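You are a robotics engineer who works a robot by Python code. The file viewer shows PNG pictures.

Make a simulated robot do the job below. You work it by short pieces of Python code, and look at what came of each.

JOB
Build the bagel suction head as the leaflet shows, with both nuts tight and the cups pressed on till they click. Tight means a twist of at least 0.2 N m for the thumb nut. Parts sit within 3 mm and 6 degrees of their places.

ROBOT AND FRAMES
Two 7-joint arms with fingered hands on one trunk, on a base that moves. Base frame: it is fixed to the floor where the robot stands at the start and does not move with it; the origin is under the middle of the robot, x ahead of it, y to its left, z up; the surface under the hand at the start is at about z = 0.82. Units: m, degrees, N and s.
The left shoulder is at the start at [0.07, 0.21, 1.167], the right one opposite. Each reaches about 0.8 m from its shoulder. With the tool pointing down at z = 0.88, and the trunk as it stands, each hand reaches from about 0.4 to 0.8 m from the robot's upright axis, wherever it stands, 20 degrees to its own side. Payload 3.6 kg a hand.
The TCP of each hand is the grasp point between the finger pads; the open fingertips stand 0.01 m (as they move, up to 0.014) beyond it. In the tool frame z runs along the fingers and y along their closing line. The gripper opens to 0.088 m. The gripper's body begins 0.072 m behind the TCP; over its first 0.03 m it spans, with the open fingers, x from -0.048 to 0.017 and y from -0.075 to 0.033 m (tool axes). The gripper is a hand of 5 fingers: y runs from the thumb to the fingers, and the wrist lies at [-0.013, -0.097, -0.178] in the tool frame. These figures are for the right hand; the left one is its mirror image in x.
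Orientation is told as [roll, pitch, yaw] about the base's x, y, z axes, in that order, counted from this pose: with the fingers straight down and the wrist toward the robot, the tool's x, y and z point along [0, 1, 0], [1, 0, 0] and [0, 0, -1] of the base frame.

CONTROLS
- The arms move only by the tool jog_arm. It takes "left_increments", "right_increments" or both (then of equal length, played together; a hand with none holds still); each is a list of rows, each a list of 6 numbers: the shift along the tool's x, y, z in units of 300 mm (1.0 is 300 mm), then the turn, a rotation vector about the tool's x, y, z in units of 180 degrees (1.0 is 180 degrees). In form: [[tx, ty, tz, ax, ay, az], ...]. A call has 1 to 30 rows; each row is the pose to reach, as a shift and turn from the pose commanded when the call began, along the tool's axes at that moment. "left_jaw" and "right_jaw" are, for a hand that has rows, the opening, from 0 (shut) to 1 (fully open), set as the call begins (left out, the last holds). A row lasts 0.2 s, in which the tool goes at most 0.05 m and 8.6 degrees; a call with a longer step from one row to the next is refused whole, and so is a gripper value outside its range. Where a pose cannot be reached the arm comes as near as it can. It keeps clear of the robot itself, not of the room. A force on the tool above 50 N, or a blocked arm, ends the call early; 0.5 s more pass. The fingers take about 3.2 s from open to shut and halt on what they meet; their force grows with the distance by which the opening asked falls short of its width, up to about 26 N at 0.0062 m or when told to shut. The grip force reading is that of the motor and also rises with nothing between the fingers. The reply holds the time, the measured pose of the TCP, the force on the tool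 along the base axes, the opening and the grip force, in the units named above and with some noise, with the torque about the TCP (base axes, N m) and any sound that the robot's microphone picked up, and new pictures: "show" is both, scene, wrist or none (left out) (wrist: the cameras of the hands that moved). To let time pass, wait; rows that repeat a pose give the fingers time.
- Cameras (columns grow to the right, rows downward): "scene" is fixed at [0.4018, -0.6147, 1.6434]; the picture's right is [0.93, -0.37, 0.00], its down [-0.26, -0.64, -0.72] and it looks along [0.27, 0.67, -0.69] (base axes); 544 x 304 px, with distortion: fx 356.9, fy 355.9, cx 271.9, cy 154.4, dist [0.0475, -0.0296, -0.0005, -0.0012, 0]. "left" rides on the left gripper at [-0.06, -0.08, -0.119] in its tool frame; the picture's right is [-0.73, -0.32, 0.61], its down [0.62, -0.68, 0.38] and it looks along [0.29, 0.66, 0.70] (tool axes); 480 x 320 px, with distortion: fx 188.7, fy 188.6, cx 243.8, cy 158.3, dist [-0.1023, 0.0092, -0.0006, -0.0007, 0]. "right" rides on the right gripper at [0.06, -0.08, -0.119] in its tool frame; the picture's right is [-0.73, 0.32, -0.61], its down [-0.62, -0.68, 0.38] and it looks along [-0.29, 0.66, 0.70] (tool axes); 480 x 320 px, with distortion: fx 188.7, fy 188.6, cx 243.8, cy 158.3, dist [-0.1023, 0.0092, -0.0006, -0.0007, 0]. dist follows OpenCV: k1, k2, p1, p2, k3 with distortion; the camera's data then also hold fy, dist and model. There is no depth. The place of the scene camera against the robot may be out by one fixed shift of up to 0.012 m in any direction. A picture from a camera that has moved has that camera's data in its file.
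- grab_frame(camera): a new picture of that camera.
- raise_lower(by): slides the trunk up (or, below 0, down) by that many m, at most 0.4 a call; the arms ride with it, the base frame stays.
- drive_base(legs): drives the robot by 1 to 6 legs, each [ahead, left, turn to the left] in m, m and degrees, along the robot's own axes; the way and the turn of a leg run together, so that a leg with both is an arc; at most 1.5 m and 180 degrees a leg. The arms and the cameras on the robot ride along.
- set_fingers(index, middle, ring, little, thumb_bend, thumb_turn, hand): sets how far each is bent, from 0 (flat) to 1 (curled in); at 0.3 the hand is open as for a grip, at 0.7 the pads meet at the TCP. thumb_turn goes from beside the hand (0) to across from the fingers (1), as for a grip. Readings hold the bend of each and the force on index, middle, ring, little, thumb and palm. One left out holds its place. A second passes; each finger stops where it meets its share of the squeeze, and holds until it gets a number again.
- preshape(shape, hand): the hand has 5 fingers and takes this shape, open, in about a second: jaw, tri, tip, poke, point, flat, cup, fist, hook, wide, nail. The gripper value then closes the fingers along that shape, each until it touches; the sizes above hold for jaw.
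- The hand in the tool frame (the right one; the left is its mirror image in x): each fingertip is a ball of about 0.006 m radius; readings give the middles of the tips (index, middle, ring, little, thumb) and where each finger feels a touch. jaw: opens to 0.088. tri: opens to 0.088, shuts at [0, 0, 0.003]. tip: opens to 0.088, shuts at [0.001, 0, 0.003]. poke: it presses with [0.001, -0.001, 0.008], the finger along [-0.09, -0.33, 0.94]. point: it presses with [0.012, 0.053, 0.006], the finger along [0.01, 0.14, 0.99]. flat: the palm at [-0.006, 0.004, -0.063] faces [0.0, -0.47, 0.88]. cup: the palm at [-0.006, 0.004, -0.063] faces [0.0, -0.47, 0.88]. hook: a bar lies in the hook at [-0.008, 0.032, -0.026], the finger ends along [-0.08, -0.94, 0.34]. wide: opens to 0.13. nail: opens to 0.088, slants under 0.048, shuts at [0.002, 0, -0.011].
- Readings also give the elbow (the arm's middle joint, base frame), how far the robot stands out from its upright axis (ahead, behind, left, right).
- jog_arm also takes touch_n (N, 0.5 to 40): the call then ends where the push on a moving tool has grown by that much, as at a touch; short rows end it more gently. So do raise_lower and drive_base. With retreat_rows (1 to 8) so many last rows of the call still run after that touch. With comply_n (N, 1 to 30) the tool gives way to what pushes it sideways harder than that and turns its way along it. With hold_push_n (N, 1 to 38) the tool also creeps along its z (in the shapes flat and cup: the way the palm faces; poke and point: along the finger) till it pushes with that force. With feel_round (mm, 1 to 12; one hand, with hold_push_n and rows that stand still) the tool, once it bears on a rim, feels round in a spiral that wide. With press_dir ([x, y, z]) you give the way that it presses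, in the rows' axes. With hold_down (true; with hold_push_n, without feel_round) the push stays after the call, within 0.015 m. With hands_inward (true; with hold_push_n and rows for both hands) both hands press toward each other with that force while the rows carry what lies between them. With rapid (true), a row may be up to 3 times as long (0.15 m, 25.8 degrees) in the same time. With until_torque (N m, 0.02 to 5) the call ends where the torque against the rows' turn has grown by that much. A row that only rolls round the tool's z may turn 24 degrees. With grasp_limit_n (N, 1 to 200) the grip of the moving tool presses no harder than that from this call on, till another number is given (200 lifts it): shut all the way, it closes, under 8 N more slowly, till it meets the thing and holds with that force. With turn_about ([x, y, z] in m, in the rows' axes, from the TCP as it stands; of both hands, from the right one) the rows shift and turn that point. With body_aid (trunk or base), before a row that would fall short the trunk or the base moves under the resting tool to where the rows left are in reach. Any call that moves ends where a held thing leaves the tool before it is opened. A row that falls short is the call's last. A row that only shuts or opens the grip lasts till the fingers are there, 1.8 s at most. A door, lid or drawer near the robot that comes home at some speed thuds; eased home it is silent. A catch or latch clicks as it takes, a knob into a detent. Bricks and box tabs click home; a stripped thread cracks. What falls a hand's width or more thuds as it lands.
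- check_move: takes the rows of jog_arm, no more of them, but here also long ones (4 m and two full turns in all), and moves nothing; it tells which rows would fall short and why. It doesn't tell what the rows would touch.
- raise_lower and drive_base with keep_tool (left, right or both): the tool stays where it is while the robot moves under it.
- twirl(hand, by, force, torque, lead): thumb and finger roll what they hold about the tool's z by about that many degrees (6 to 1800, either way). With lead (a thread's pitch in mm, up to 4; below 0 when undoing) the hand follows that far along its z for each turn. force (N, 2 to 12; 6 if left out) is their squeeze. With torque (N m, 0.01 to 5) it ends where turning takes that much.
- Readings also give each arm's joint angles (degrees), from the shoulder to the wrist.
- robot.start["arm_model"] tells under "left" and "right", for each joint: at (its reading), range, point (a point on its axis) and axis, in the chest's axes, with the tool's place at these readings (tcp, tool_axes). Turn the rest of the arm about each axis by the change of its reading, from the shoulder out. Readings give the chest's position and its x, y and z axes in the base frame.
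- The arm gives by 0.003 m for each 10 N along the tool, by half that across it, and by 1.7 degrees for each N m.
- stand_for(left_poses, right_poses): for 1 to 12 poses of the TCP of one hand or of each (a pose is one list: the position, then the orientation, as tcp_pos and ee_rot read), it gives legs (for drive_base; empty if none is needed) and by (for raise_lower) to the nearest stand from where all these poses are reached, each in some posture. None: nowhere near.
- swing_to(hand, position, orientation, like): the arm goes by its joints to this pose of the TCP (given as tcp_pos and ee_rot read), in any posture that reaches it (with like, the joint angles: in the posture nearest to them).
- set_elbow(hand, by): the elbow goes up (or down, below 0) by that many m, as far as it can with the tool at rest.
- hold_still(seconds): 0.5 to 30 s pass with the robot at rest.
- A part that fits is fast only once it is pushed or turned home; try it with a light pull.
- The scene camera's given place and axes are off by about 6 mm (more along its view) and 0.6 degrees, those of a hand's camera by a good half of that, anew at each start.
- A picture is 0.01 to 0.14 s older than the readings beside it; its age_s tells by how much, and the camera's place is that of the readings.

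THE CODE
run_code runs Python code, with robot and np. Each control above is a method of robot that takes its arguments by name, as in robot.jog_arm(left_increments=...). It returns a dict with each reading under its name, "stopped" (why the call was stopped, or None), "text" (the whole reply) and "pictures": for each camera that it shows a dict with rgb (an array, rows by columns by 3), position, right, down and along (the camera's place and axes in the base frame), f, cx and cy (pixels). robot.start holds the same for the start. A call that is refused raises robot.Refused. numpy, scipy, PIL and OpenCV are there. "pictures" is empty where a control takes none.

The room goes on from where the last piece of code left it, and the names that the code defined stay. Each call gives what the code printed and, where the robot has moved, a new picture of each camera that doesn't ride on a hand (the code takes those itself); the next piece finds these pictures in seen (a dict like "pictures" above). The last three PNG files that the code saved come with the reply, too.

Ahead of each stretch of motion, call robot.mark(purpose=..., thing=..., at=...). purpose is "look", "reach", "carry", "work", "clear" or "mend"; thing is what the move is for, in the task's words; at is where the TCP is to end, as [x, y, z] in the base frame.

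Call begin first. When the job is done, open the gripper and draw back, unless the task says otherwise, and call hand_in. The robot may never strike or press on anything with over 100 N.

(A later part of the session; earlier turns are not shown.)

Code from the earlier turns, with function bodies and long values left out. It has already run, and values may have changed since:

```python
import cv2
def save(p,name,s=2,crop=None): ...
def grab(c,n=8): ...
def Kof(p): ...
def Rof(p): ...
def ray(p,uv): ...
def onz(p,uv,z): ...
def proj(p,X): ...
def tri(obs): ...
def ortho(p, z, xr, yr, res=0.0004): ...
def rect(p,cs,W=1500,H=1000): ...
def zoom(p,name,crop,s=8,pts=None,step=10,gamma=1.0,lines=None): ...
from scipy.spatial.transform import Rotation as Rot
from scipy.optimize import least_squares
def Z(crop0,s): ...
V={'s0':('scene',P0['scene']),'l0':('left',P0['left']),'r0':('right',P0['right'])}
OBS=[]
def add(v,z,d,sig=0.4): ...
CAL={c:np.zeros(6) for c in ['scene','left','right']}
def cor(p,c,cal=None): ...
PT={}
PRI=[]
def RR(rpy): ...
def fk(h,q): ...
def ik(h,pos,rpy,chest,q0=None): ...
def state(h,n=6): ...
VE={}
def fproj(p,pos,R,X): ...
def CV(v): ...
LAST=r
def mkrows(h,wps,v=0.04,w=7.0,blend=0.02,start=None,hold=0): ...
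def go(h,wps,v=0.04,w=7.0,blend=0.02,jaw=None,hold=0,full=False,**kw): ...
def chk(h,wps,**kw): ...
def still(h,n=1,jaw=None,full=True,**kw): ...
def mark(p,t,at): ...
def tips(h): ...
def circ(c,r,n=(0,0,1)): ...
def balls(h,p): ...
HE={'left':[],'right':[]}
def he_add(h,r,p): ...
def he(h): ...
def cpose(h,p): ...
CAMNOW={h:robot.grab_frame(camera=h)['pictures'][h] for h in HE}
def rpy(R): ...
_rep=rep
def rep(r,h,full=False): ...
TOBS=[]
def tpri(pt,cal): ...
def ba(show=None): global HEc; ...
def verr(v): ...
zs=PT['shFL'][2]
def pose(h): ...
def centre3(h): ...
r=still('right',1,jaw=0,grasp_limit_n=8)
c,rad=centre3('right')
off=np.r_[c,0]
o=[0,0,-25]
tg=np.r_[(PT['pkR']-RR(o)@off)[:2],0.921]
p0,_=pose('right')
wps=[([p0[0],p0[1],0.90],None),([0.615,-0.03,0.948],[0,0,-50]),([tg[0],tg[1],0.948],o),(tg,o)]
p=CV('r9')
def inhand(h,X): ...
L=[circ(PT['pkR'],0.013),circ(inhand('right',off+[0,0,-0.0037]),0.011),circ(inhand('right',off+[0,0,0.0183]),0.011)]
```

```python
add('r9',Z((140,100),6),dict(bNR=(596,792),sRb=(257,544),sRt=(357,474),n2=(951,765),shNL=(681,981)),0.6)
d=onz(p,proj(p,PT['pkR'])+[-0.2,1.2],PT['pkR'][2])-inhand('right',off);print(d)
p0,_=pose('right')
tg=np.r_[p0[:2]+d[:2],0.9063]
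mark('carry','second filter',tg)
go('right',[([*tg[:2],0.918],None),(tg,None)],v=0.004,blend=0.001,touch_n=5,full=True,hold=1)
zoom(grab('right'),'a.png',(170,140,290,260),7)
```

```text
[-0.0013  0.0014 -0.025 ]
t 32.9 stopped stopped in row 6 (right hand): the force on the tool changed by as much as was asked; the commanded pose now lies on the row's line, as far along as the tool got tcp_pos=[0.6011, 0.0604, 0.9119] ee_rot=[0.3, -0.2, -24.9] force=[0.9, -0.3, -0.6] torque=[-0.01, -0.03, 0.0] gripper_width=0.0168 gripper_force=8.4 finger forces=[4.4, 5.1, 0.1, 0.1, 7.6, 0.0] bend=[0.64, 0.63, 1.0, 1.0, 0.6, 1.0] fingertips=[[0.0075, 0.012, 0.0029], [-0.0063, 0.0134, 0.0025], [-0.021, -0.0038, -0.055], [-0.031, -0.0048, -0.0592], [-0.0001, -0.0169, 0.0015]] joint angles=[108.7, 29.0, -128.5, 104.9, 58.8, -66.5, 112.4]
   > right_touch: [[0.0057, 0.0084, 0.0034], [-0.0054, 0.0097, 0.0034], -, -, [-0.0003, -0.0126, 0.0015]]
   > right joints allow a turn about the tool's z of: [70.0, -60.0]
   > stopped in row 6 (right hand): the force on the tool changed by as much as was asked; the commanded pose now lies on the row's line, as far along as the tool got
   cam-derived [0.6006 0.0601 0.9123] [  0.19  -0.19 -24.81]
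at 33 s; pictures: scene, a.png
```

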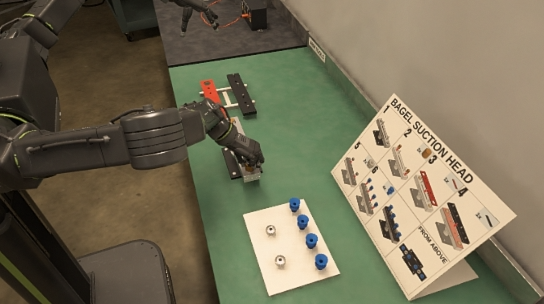

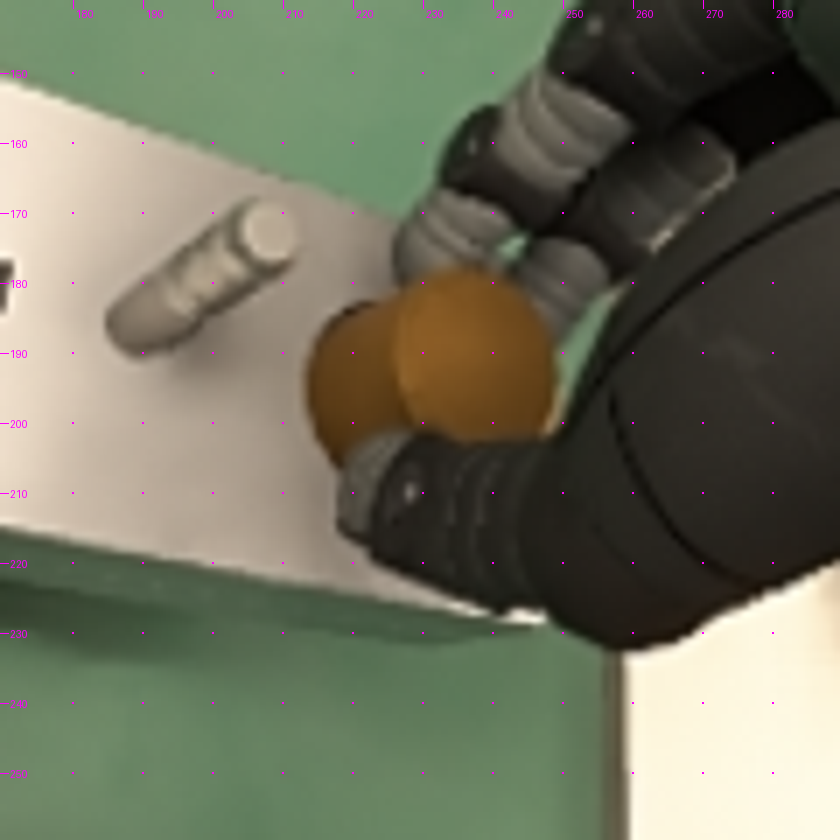

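```python
p0,_=pose('right')
r=go('right',[([*p0[:2],0.9063],None)],v=0.003,blend=0.001,touch_n=6)
assert r['right_tcp_pos'][2]<0.909
mark('clear','second filter',[0.615,-0.05,0.935])
still('right',1,jaw=0.4,full=False)
zoom(grab('right'),'a.png',(170,140,290,260),7)
wps=[([*p0[:2],0.955],None),([0.615,-0.05,0.935],[0,0,55])]
chk('right',wps)
go('right',wps,full=True,blend=0.015)
V['r10']=('right',grab('right'));p=CV('r10')
zoom(p,'b.png',(0,0,300,250),4,pts=[PT[k] for k in ['bFR','bNR','sRt','sRb','sLt','bNL','bFL']],lines=[circ(PT[k]+[0,0,0.008],0.011) for k in ['pkL','pkR']])
```

```text
t 34.1 stopped None tcp_pos=[0.6017, 0.0599, 0.9061] ee_rot=[0.3, -0.2, -24.9] force=[1.7, -1.2, 1.3] torque=[0.0, 0.02, 0.01] gripper_width=0.0169 gripper_force=7.8
   > right_touch: [[0.0041, 0.0099, 0.0036], [-0.0062, 0.0092, 0.0031], -, -, [0.0002, -0.0128, 0.0032]]
   > right joints allow a turn about the tool's z of: [70.0, -60.0]
   cam-derived [0.6017 0.06   0.9067] [  0.3   -0.41 -24.79]
t 35.7 stopped None tcp_pos=[0.6008, 0.062, 0.9059] ee_rot=[0.3, -0.2, -24.9] force=[-0.8, 0.3, 1.6] torque=[0.0, -0.02, 0.01] gripper_width=0.0376 gripper_force=5.1
   > right_mean force: [0.53, -0.65, 1.09]
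   > right_touch: [-, [-0.0092, 0.0257, 0.0104], -, -, -]
   > right joints allow a turn about the tool's z of: [70.0, -60.0]
   cam-derived [0.6007 0.0617 0.906 ] [  0.28  -0.3  -24.83]
every row is in reach
right fingertips at the last pose, as now bent (base frame): [[0.624, -0.026, 0.93], [0.636, -0.033, 0.931], [0.63, -0.067, 0.981], [0.637, -0.074, 0.986], [0.601, -0.071, 0.932]]
t 36.5 stopped stopped in row 2 (right hand): the held thing left the tool; the commanded pose is now the measured one tcp_pos=[0.6013, 0.0588, 0.9446] ee_rot=[0.3, -0.3, -24.4] force=[-0.4, 0.1, -0.6] torque=[0.03, -0.04, -0.04] gripper_width=0.0351 gripper_force=0.0 finger forces=[0.0, 0.1, 0.0, 0.0, 0.0, 0.0] bend=[0.54, 0.54, 0.95, 0.96, 0.54, 1.0] fingertips=[[0.0074, 0.0227, 0.0029], [-0.0067, 0.0238, 0.0028], [-0.0212, -0.006, -0.0467], [-0.031, -0.0071, -0.0519], [0.0005, -0.024, 0.0025]] joint angles=[111.9, 30.9, -126.3, 106.3, 62.2, -68.3, 108.5]
   > right joints allow a turn about the tool's z of: [60.0, -60.0]
   > stopped in row 2 (right hand): the held thing left the tool; the commanded pose is now the measured one
   cam-derived [0.601  0.0583 0.9448] [  0.11  -0.24 -24.33]
at 37 s; pictures: scene, a.png, b.png
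```

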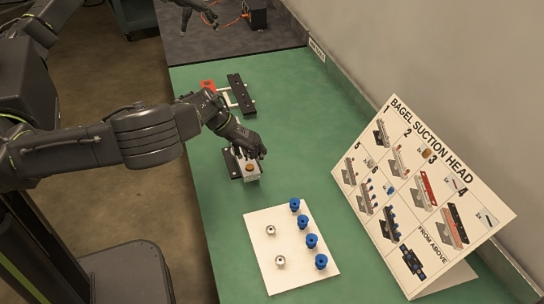

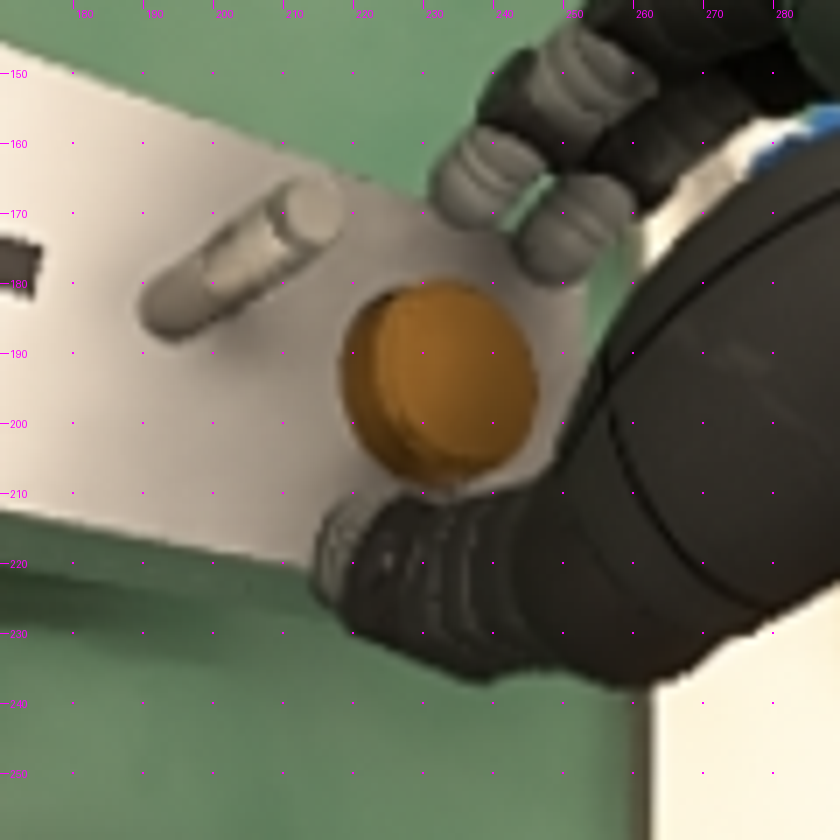

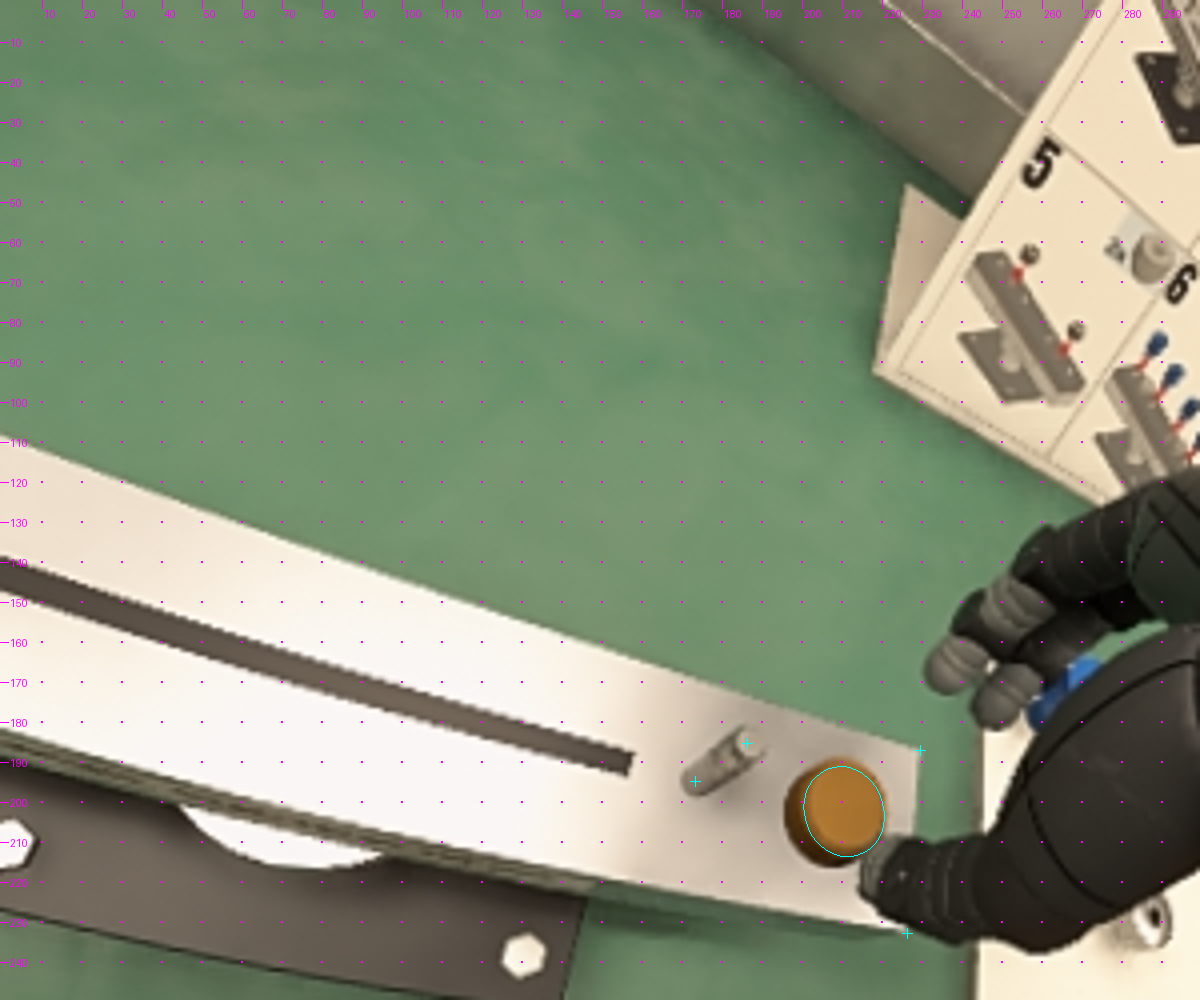

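```python
add('r10',Z((0,0),4),dict(sRt=(748,743),sRb=(698,780),boltR=(524,955),bFR=(918,746)),0.6)
def go2(wl,wr,jl=None,jr=None,v=0.04,blend=0.02,**kw):
    a=mkrows('left',wl,v=v,blend=blend);b=mkrows('right',wr,v=v,blend=blend);n=max(len(a),len(b))
    a+=[a[-1]]*(n-len(a));b+=[b[-1]]*(n-len(b))
    if jl is not None: kw['left_jaw']=jl
    if jr is not None: kw['right_jaw']=jr
    r=robot.jog_arm(left_increments=a,right_increments=b,**kw);_rep(r,'right');return rep(r,'left',True)
gc=(PT['gsL']+PT['gsR'])/2;d=PT['ghL']-PT['ghR'];gy=-np.degrees(np.arctan2(d[0],d[1]));print(gc,gy)
tg=[gc[0],gc[1],0.885]
chk('left',[(tg,[0,0,gy])])
mark('reach','gasket',tg)
rep(robot.preshape(shape='tri',hand='left'),'left',True)
go2([(tg,[0,0,gy])],[([0.605,0.02,0.95],[0,0,0]),([0.615,-0.05,0.935],[0,0,55])],jl=0.72)
V['r11']=('right',grab('right'));p=CV('r11')
zoom(p,'b.png',(0,0,300,250),4,pts=[PT[k] for k in ['bFR','bNR','sRt','sRb','sLt','bNL','bFL']],lines=[circ(PT[k]+[0,0,0.008],0.011) for k in ['pkL','pkR']])
V['l11']=('left',grab('left'));p=CV('l11')
zoom(p,'a.png',(160,30,480,310),4,pts=list(PT[k] for k in PT if PT[k][1]>0.2),lines=balls('left',p))
```

```text
[0.6028 0.5088 0.8391] -3.7466391852223397
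every row is in reach
left fingertips at the last pose, as now bent (base frame): [[0.651, 0.501, 0.883], [0.653, 0.515, 0.882], [0.653, 0.529, 0.885], [0.652, 0.542, 0.901], [0.552, 0.513, 0.884]]
t 37.5 stopped None tcp_pos=[0.5748, 0.4007, 1.1568] ee_rot=[-0.1, 0.2, 0.1] force=[0.2, -0.6, 0.0] torque=[0.02, -0.02, 0.01] gripper_width=0.0861 gripper_force=0.1 finger forces=[0.0, 0.0, 0.1, 0.1, 0.1, 0.0] bend=[0.31, 0.3, 0.93, 0.92, 0.3, 0.97] fingertips=[[-0.0067, 0.0495, 0.0025], [0.007, 0.0499, 0.003], [0.0206, -0.0068, -0.0427], [0.0305, -0.0077, -0.0451], [0.0, -0.0495, 0.0013]] joint angles=[119.4, 51.1, -95.8, 107.3, 81.8, -80.2, 57.2]
   cam-derived [0.5749 0.4008 1.1567] [-0.09  0.21  0.14]
t 41.4 stopped None tcp_pos=[0.6164, -0.0487, 0.935] ee_rot=[0.1, -0.4, 54.9] force=[0.0, 0.3, 0.7] torque=[0.0, 0.01, 0.01] gripper_width=0.0355 gripper_force=0.0
   > left joints allow a turn about the tool's z of: [20.0, -110.0]
   > right joints allow a turn about the tool's z of: [150.0, -50.0]
t 41.4 stopped None tcp_pos=[0.6009, 0.5096, 0.8859] ee_rot=[0.2, 0.0, -3.6] force=[-0.6, 0.5, 0.0] torque=[0.0, -0.01, -0.02] gripper_width=0.0625 gripper_force=0.0 finger forces=[0.0, 0.1, 0.0, 0.1, 0.1, 0.0] bend=[0.41, 0.41, 0.95, 0.96, 0.42, 0.99] fingertips=[[-0.0068, 0.0378, 0.0029], [0.0072, 0.0378, 0.003], [0.0209, -0.0057, -0.0473], [0.0309, -0.007, -0.0523], [0.0006, -0.0382, 0.0023]] joint angles=[92.6, 63.1, -112.1, 102.3, 55.6, -43.4, 53.6]
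   > left joints allow a turn about the tool's z of: [20.0, -110.0]
   > right joints allow a turn about the tool's z of: [150.0, -50.0]
   cam-derived [0.6013 0.5085 0.8864] [ 0.07  0.14 -3.75]
at 41 s; pictures: scene, b.png, a.png
```

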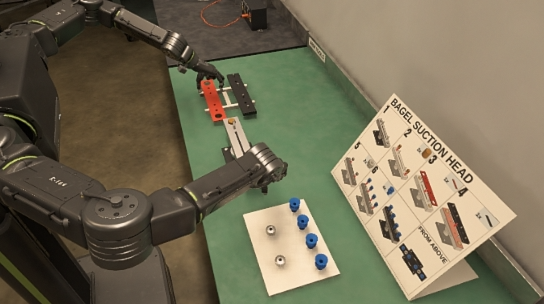

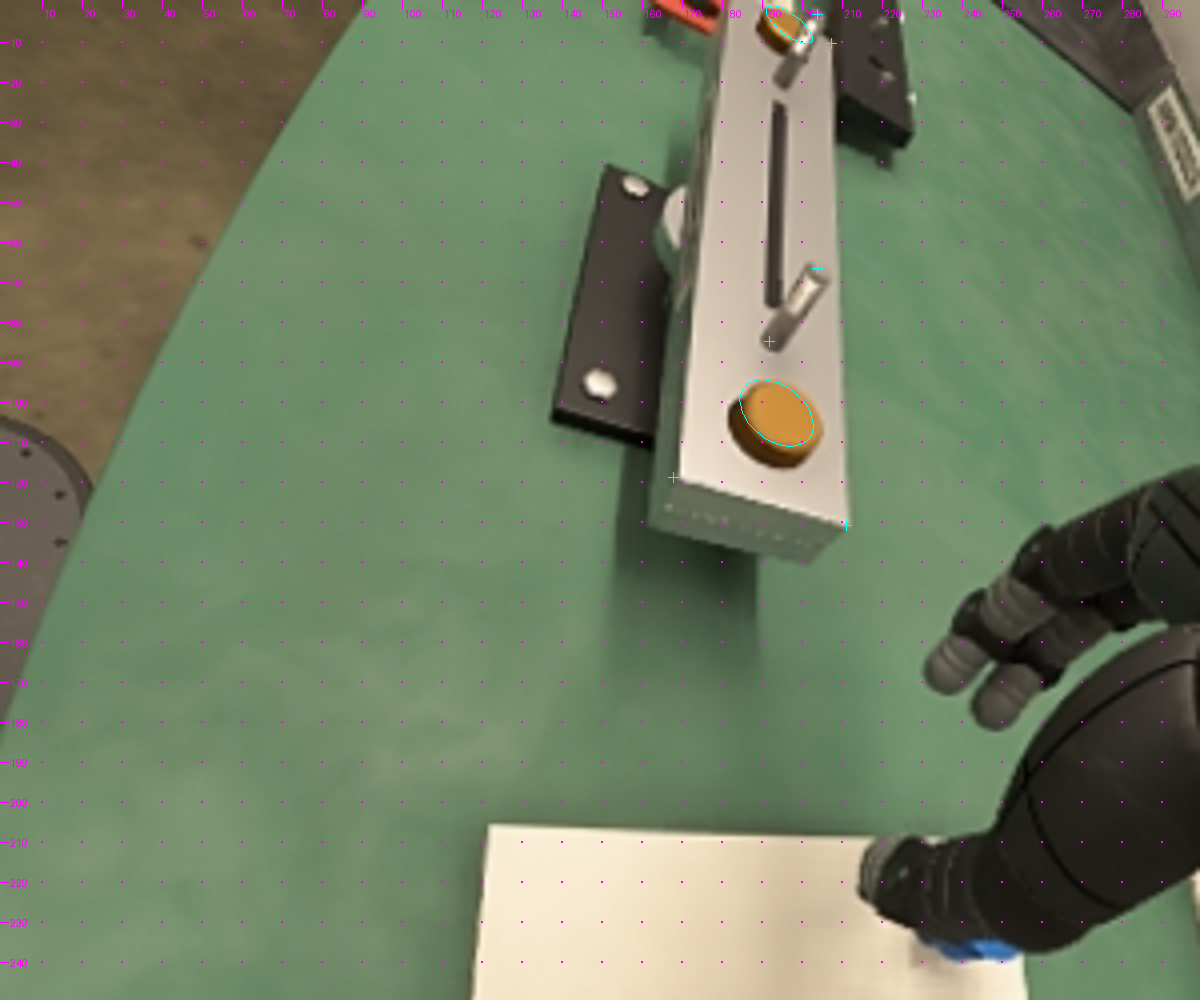

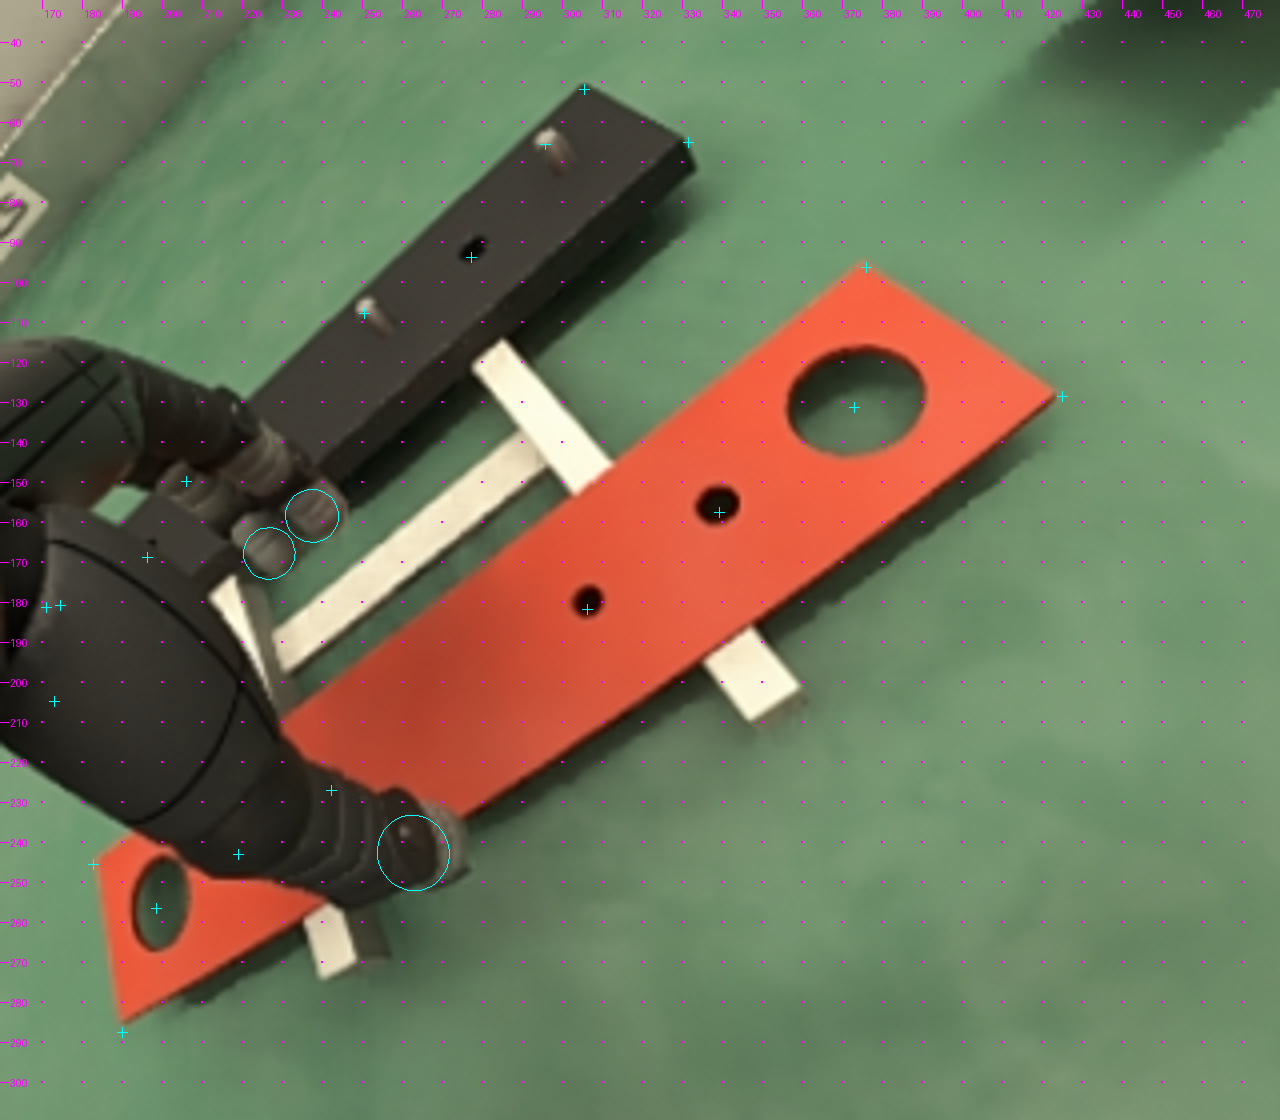

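```python
z=Z((160,30),4)
add('l11',z,dict(gFR=(863,261),gNR=(1056,391),ghR=(854,400),gsR=(718,505),g2=(588,601),ghL=(160,902),gFL=(95,860),gNL=(120,1024),psR=(473,249),pn4=(547,138),pn3=(365,307),pFR=(584,82),pNR=(687,139)),0.5)
for i,xy in [(0,(323,511)),(1,(275,550)),(4,(431,838))]: TOBS.append(('left',np.array(LAST['left_fingertips'][i]),np.array(z(*xy)),0.9))
add('r11',Z((0,0),4),dict(bFR=(850,522),bNR=(679,478),sRt=(819,273),sRb=(773,341),sLb=(784,80),boltR=(601,384),boltL=(636,185),psR=(876,61)),0.5)
ba(['gsR','gsL','ghL','ghR','g2','gFR','gNR','psR','psL','pn4','pn3','pFR','pNR','sLt','sRt','pkL','pkR'])
p=CV('l11')
zoom(p,'a.png',(280,40,440,220),7,lines=[circ(PT['gsR'],0.005),circ(PT['ghR'],0.014),circ(PT['ghR']-[0,0,0.003],0.014),circ(PT['psR'],0.005)],pts=[PT['gNR']-[0,0,0.003],PT['pNR']-[0,0,0.014]])
zoom(p,'b.png',(200,130,300,270),7,lines=balls('left',p),gamma=0.7)
```

```text
cost 177.1 313
scene [1.4 7.3 4.6] [0.62 0.09 0.17] [3.7 3.3 2.8]
left [0.3 0.9 6.2] [-0.19  0.08  0.08] [0.6 0.6 0.9]
right [ 3.1  0.9 -2. ] [ 0.23 -0.36 -0.1 ] [0.5 0.4 0.6]
r9 [ 1.5 -0.6 -0.6] [ 0.03 -0.12  0.  ]
r10 [-0.3  0.1 -0.2] [ 0.01  0.01 -0.01]
r11 [-0.5  0.1 -0.2] [ 0.04  0.03 -0.  ]
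l11 [ 0.3  0.8 -0.1] [ 0.04 -0.02  0.01]
g2 [0.6013 0.4695 0.8394] [0.9 0.8 1.1] []
gFR [0.6201 0.3727 0.8394] [0.9 0.7 1.1] []
gNR [0.5705 0.3758 0.8393] [0.8 0.7 1.1] []
ghL [0.6111 0.6194 0.8394] [1.2 1.6 1.1] []
ghR [0.5966 0.3996 0.8394] [0.9 0.7 1.1] []
gsL [0.6089 0.5848 0.8394] [1.4 1.9 1.1] []
gsR [0.5988 0.4345 0.8394] [0.9 0.8 1.1] []
n2 [ 0.5849 -0.2115  0.8455] [0.6 0.7 0.9] [('r9', 30.2)]
pFR [0.7295 0.3663 0.8484] [1.  0.7 0.9] []
pNR [0.6799 0.3689 0.8483] [0.9 0.7 0.9] []
pkL [0.6141 0.2777 0.8964] [0.7 0.6 0.6] []
pkR [0.6002 0.059  0.8964] [0.6 0.6 0.6] []
pn3 [0.7115 0.4628 0.8605] [1.1 0.9 1. ] []
pn4 [0.7069 0.3927 0.8605] [1.  0.7 1. ] []
psL [0.7193 0.5781 0.8484] [1.4 1.5 1. ] []
psR [0.709  0.4279 0.8484] [1.  0.8 0.9] []
sLt [0.6125 0.2432 0.9273] [0.6 0.5 0.7] []
sRt [0.6028 0.0936 0.9272] [0.5 0.5 0.7] []
at 41 s; pictures: a.png, b.png
```

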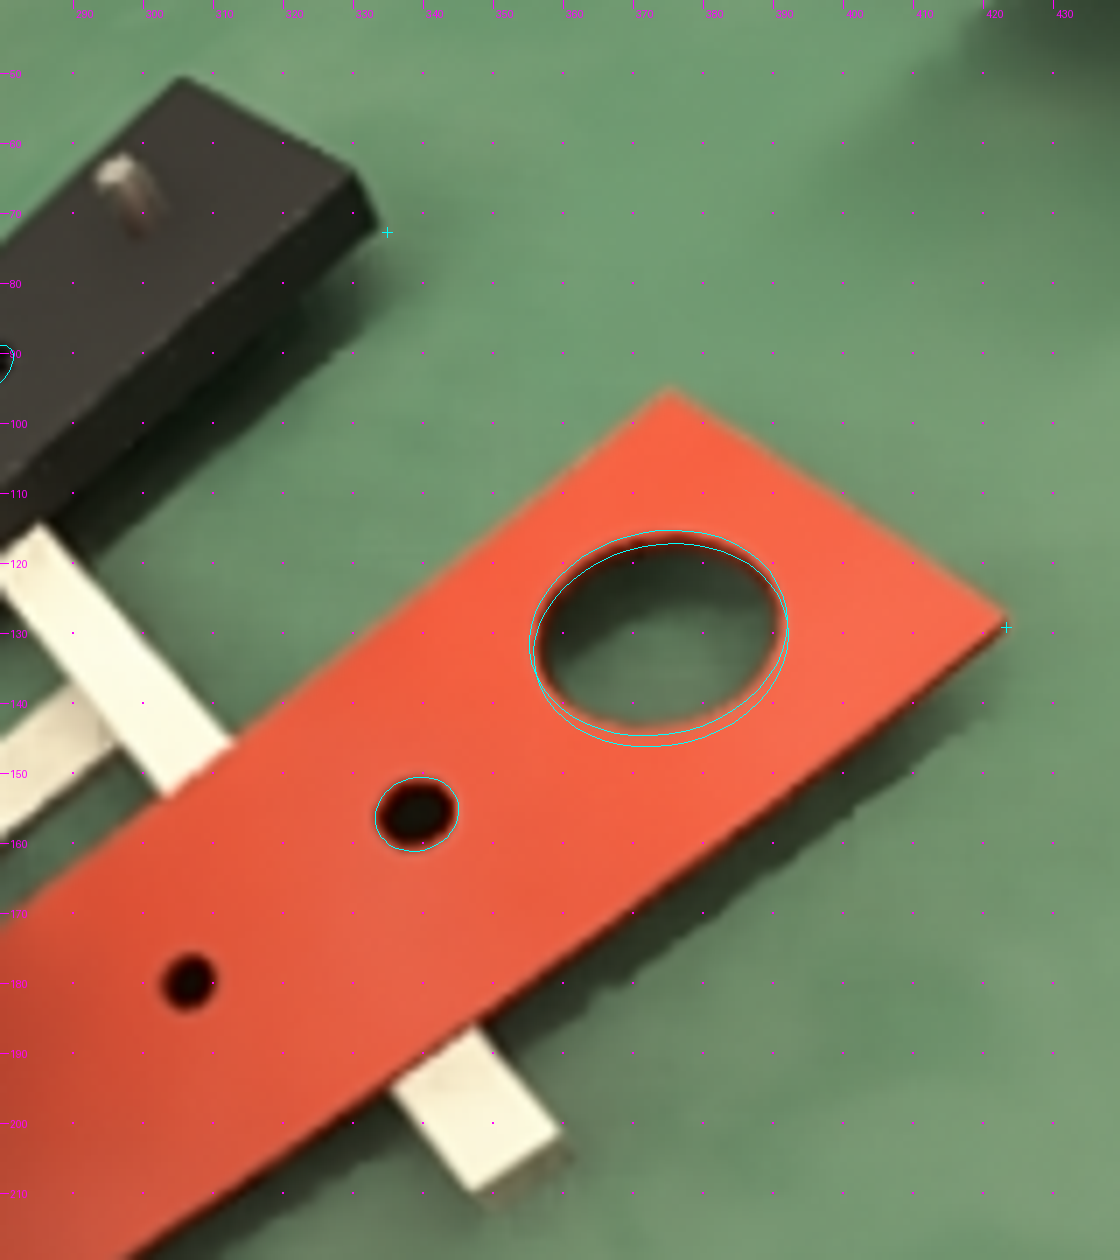

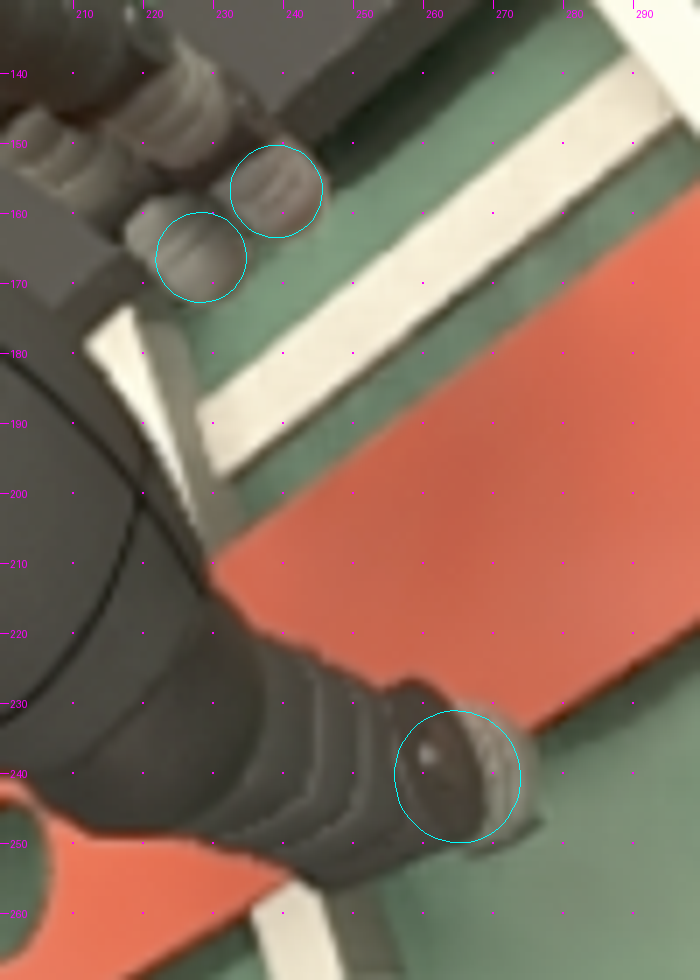

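```python
OBS[:]=[(v,'n1' if (v,k)==('r9','n2') else k,uv,s) for v,k,uv,s in OBS]
ba(['gsR','ghL','ghR','psR','psL','sLt','sRt'])
gc=(PT['ghL']+PT['ghR'])/2;d=PT['ghL']-PT['ghR'];gy=-np.degrees(np.arctan2(d[0],d[1]));print(gc,gy)
tg=np.r_[gc[:2],gc[2]-0.0003]-verr('l11')*0.5
mark('reach','gasket',tg)
go('left',[([*tg[:2],0.865],[0,0,gy]),(tg,None)],v=0.018,blend=0.005)
V['l12']=('left',grab('left'));p=CV('l12')
zoom(p,'a.png',(160,0,480,280),4,pts=list(PT[k] for k in PT if PT[k][1]>0.2),lines=balls('left',p))
print(tips('left'))
```

```text
cost 59.9 313
scene [1.6 7.4 4.9] [0.62 0.11 0.16] [3.7 3.3 2.8]
left [0.3 0.8 6.2] [-0.18  0.07  0.08] [0.6 0.6 0.9]
right [ 3.3  0.9 -1.8] [ 0.21 -0.29 -0.11] [0.5 0.4 0.6]
r9 [ 1.4 -0.6 -0.2] [-0.01 -0.05  0.02]
r10 [-0.3  0.  -0.3] [ 0.01  0.01 -0.01]
r11 [-0.5  0.1 -0.2] [ 0.04  0.02 -0.01]
l11 [ 0.3  0.9 -0.1] [ 0.04 -0.02  0.01]
ghL [0.611  0.6195 0.8394] [1.2 1.6 1.1] []
ghR [0.5966 0.3997 0.8394] [0.9 0.7 1.1] []
gsR [0.5988 0.4346 0.8394] [0.9 0.8 1.1] []
psL [0.7192 0.5782 0.8483] [1.4 1.5 1. ] []
psR [0.7089 0.428  0.8483] [1.  0.8 0.9] []
sLt [0.6125 0.2433 0.9272] [0.6 0.5 0.7] []
sRt [0.6028 0.0936 0.9272] [0.5 0.5 0.7] []
[0.6038 0.5096 0.8394] -3.7519740205232868
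t 42.7 stopped None tcp_pos=[0.6061, 0.5091, 0.8391] ee_rot=[0.1, -0.3, -3.6] force=[0.8, -0.8, -0.2] torque=[-0.01, 0.0, -0.02] gripper_width=0.0625 gripper_force=0.1
   > left joints allow a turn about the tool's z of: [10.0, -120.0]
   cam-derived [0.6068 0.5096 0.8397] [-0.26 -0.16 -3.66]
[[0.6441 0.5004 0.8369]
 [0.645  0.5143 0.8368]
 [0.6023 0.531  0.8869]
 [0.6016 0.5411 0.8918]
 [0.5687 0.5126 0.8373]]
at 43 s; pictures: scene, a.png
```

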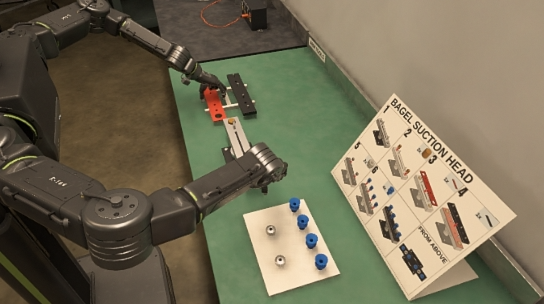

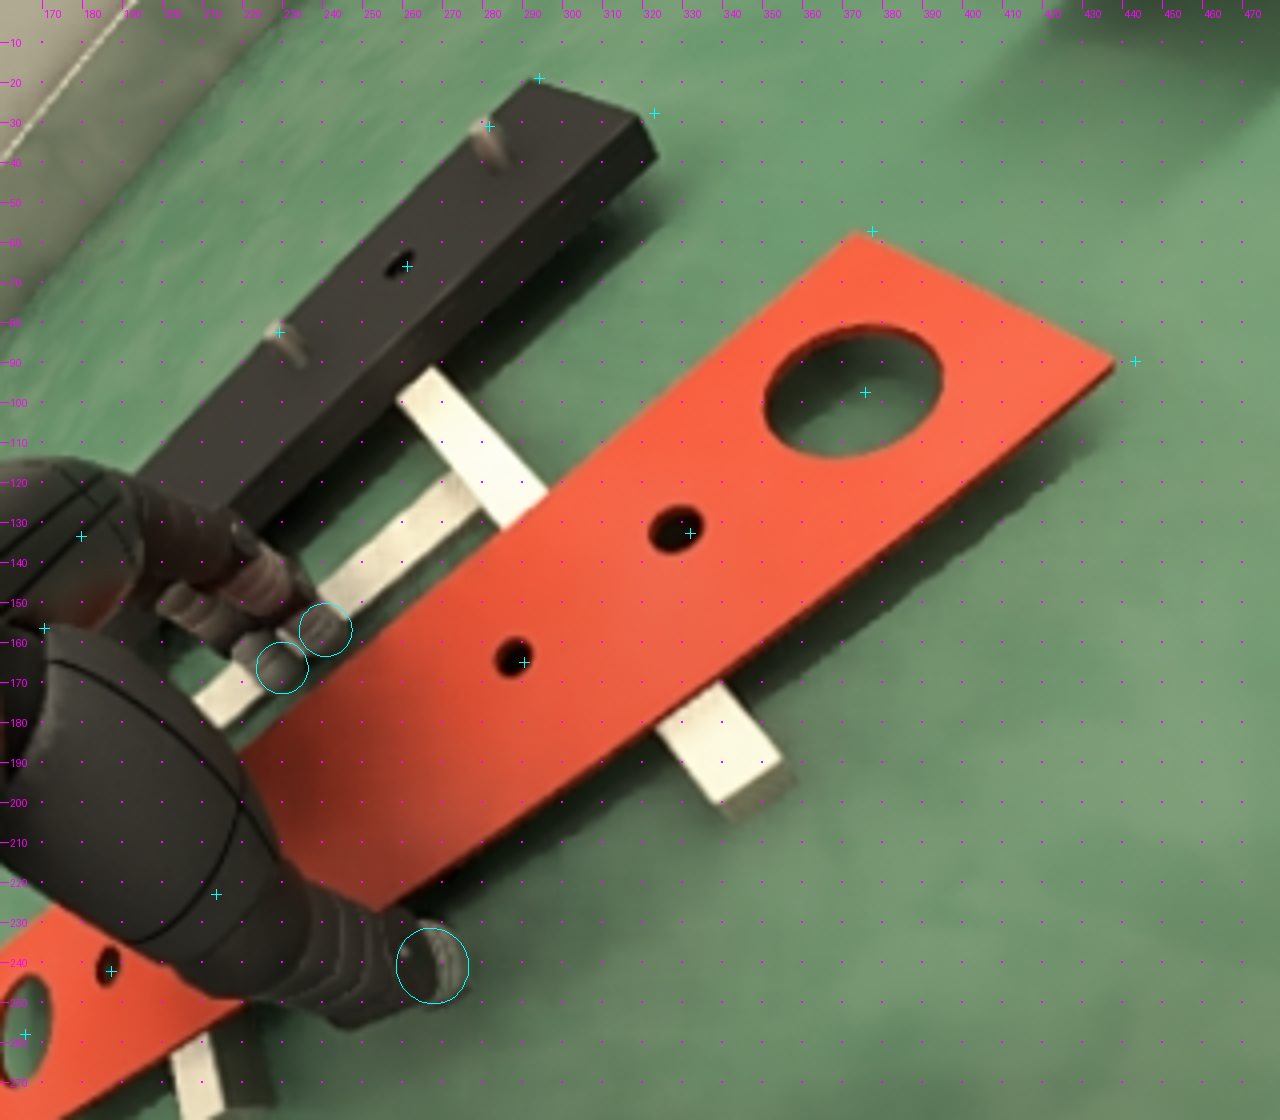

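```python
z=Z((160,0),4)
ob=dict(gFR=(856,230),gNR=(1116,360),ghR=(852,390),gsR=(677,529),g2=(514,657),gsL=(108,966),ghL=(26,1031))
add('l12',z,dict(ob,psR=(399,264),pn4=(482,124),pn3=(275,330),pFR=(530,78),pNR=(640,116)),0.5)
ba(['gsR','gsL','ghL','ghR','psR','psL','sLt','sRt'])
def toolcam(h,p):
    t,Q=he(h);q=dict(p);q['position']=-Q.T@t;q['right'],q['down'],q['along']=Q;return cor(q,h)
# part frame: same axes as the tool (x along the part to the left, y forward, z down), origin at the middle of the top face
GM=dict(gFR=(-.135,.025,0),gNR=(-.135,-.025,0),gFL=(.135,.025,0),gNL=(.135,-.025,0),ghR=(-.11,0,0),ghL=(.11,0,0),gsR=(-.075,0,0),gsL=(.075,0,0),g2=(-.04,0,0),g1=(.04,0,0))
def pnp(cam,model,ob,z,x0=np.zeros(6),rs=5):
    X=np.array([model[k] for k in ob],float);uv=np.array([z(*ob[k]) for k in ob])
    f=lambda x:np.r_[(proj(cam,X@Rot.from_rotvec(x[3:]).as_matrix().T+x[:3])-uv).ravel()/0.4,np.degrees(x[3:]-x0[3:])/rs]
    s=least_squares(f,x0,x_scale=0.001);C=np.sqrt(np.diag(np.linalg.inv(s.jac.T@s.jac)))
    print('pnp mm',(s.x[:3]*1000).round(1),'deg',np.degrees(s.x[3:]).round(2),'sd',(C[:3]*1000).round(1),np.degrees(C[3:]).round(2),'res',(np.linalg.norm(s.fun[:-3].reshape(-1,2),axis=1)*0.4).round(1))
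    return s.x
x=pnp(toolcam('left',V['l12'][1]),GM,ob,z)
print(cpose('left',V['l12'][1])[0]+verr('l12'))
```

```text
cost 67.7 337
scene [0.5 7.8 4.8] [0.6  0.04 0.16] [3.7 3.3 2.8]
left [0.6 1.  6. ] [-0.24  0.11  0.03] [0.6 0.6 0.8]
right [ 3.3  0.9 -1.8] [ 0.23 -0.31 -0.15] [0.5 0.4 0.6]
r10 [-0.3 -0.  -0.3] [ 0.01  0.01 -0.02]
r11 [-0.5  0.1 -0.2] [ 0.04  0.02 -0.01]
l11 [-0.1  0.7  0.5] [0.03 0.01 0.04]
l12 [ 1.   0.5 -0.9] [ 0.02 -0.03 -0.07]
ghL [0.6113 0.6196 0.8391] [1.1 1.4 1. ] []
ghR [0.597  0.3998 0.8391] [0.8 0.6 1. ] []
gsL [0.6095 0.5853 0.8391] [1.1 1.3 1. ] []
gsR [0.5995 0.4347 0.8391] [0.8 0.6 1. ] []
psL [0.72   0.5784 0.8485] [1.4 1.4 0.9] []
psR [0.7096 0.428  0.8485] [0.9 0.7 0.9] []
sLt [0.6128 0.2433 0.9272] [0.6 0.5 0.7] []
sRt [0.603  0.0936 0.9272] [0.5 0.5 0.7] []
pnp mm [ 0.1 -2.1  0.7] deg [-0.16  0.12 -0.05] sd [0.2 0.2 0.2] [0.6  0.15 0.11] res [0.1 0.2 0.6 0.1 0.3 0.6 0.6]
[0.6062 0.5095 0.8401]
at 43 s; pictures: none, as the robot has not moved
```

```python
r=still('left',1,jaw=0,grasp_limit_n=12)
V['l13']=('left',grab('left'));p=CV('l13')
zoom(p,'a.png',(140,30,460,310),4)
```

```text
t 44.3 stopped None tcp_pos=[0.6055, 0.5101, 0.8384] ee_rot=[0.1, -0.3, -3.6] force=[0.3, 0.1, 0.8] torque=[0.01, 0.01, -0.01] gripper_width=0.0306 gripper_force=11.9 finger forces=[5.4, 0.0, 0.5, 0.0, 6.0, 0.1] bend=[0.6, 0.61, 0.98, 0.99, 0.58, 1.0] fingertips=[[-0.0071, 0.0179, 0.0017], [0.0069, 0.0165, 0.0015], [0.0202, -0.0062, -0.051], [0.0301, -0.0075, -0.0554], [0.0, -0.0168, 0.0011]] joint angles=[85.7, 60.3, -111.9, 97.4, 49.5, -38.1, 57.7]
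   > left_mean force: [0.09, -0.16, 0.18]
   > left_touch: [[-0.0076, 0.0278, -0.0301], -, [0.0252, 0.0213, -0.0235], -, [-0.0008, -0.0127, -0.0019]]
   > left joints allow a turn about the tool's z of: [10.0, -120.0]
   cam-derived [0.6057 0.5101 0.839 ] [-0.14 -0.26 -3.64]
at 44 s; pictures: scene, a.png
```

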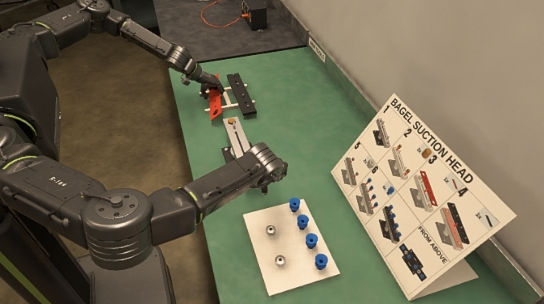

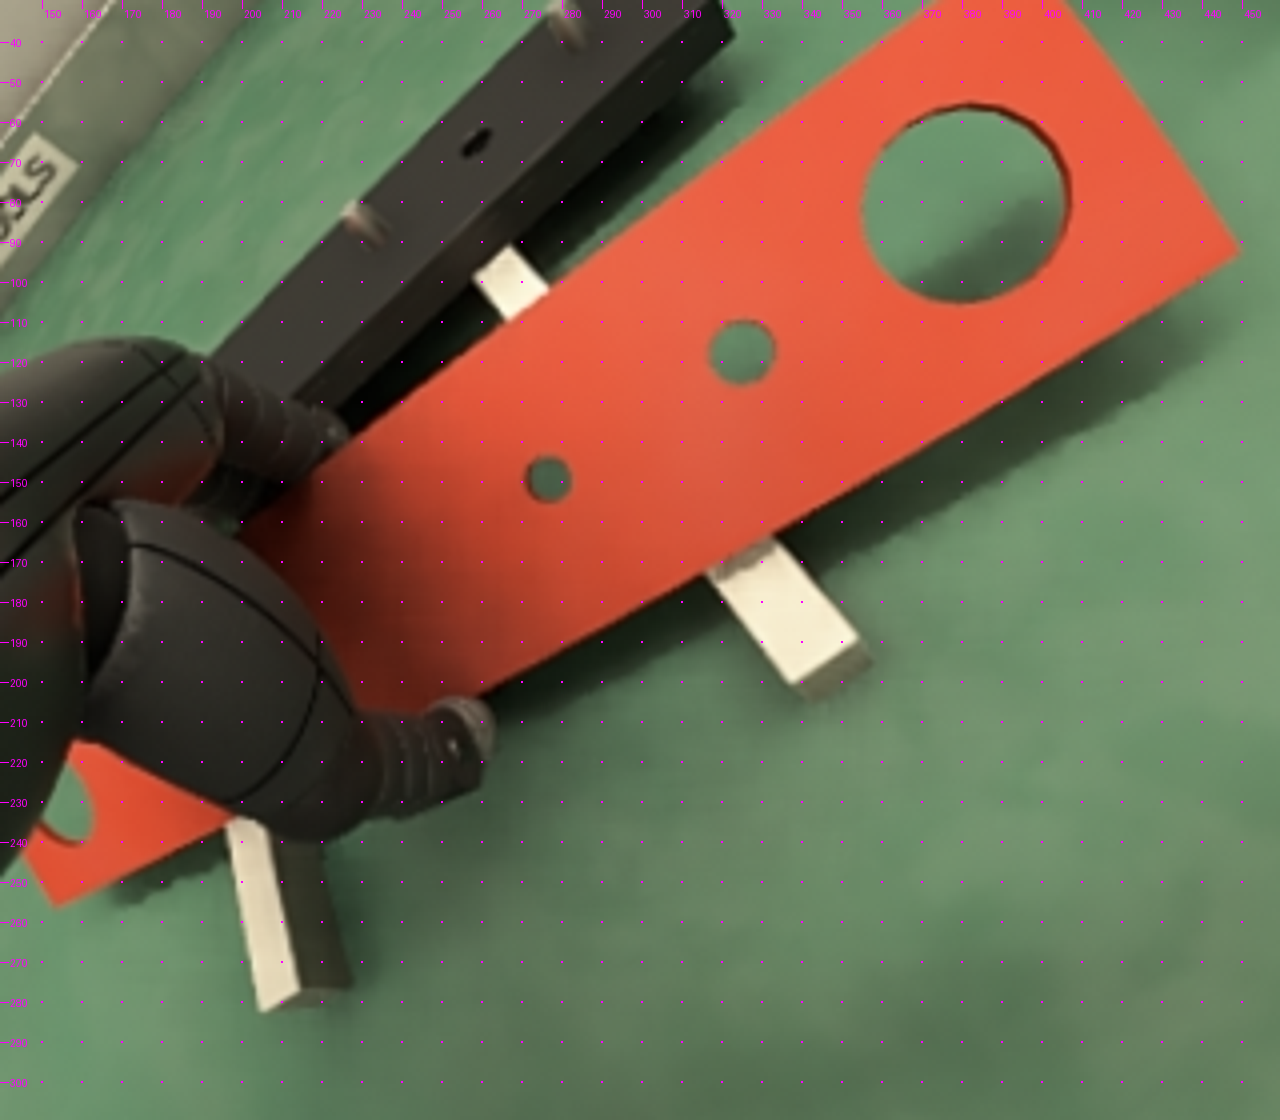

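```python
z=Z((140,30),4)
ob=dict(gNR=(1241,252),ghR=(965,204),gsR=(741,352),g2=(548,479),gNL=(56,909))
x=pnp(toolcam('left',V['l13'][1]),GM,ob,z,x0=np.r_[0,0.008,-0.016,-0.6,0,0],rs=20)
Rg=Rot.from_rotvec(x[3:]).as_matrix()
for t in [[-0.0076, 0.0278, -0.0301],[0.0252, 0.0213, -0.0235],[-0.0008, -0.0127, -0.0019],[0.0, -0.0168, 0.0011]]:
    print((Rg.T@(t-x[:3]))*1000)
print(len(HE['left']),np.std([a[0] for a in HE['left']],0),he('left')[0],np.array([a[0] for a in HE['left']])[-8:])
```

```text
pnp mm [ -2.4   6.7 -16.4] deg [-36.15  -4.17   8.39] sd [0.2 0.4 0.5] [1.41 0.17 0.11] res [0.2 0.  0.2 0.2 0.2]
[-2.1244 25.5349  1.8355]
[29.3753 12.698  -0.3168]
[ -1.1758 -24.2466   0.2128]
[ -0.9663 -29.3849   0.1529]
21 [0.0007 0.0007 0.0005] [0.0019 0.0277 0.1525] [[0.0019 0.0273 0.152 ]
 [0.0019 0.0273 0.152 ]
 [0.002  0.0273 0.152 ]
 [0.002  0.0273 0.152 ]
 [0.0019 0.0274 0.152 ]
 [0.0012 0.03   0.1531]
 [0.0038 0.0284 0.1521]
 [0.0027 0.0284 0.1531]]
at 44 s; pictures: none, as the robot has not moved
```

```python
p0,_=pose('left')
tg=[p0[0],p0[1],0.8407]
mark('mend','gasket',tg)
go('left',[(tg,[0,-1.2,gy])],jaw=0.88,hold=7,full=True)
V['l14']=('left',grab('left'));p=CV('l14')
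zoom(p,'a.png',(140,30,460,310),4)
```

```text
t 46.0 stopped None tcp_pos=[0.6062, 0.5094, 0.8393] ee_rot=[0.1, -1.2, -3.7] force=[0.4, 0.5, -0.1] torque=[-0.04, -0.01, -0.01] gripper_width=0.0756 gripper_force=0.0 finger forces=[0.1, 0.0, 0.0, 0.0, 0.1, 0.0] bend=[0.35, 0.35, 0.96, 0.97, 0.37, 0.98] fingertips=[[-0.007, 0.0449, 0.0044], [0.0073, 0.0434, 0.0028], [0.0209, -0.0061, -0.0468], [0.0316, -0.0073, -0.0516], [0.0003, -0.045, 0.002]] joint angles=[85.4, 60.7, -111.5, 98.2, 47.7, -38.1, 58.8]
   > left_mean force: [-0.06, 0.0, -0.06]
   > left joints allow a turn about the tool's z of: [10.0, -120.0]
   cam-derived [0.6061 0.5092 0.8402] [ 0.05 -1.12 -3.67]
at 46 s; pictures: scene, a.png
```

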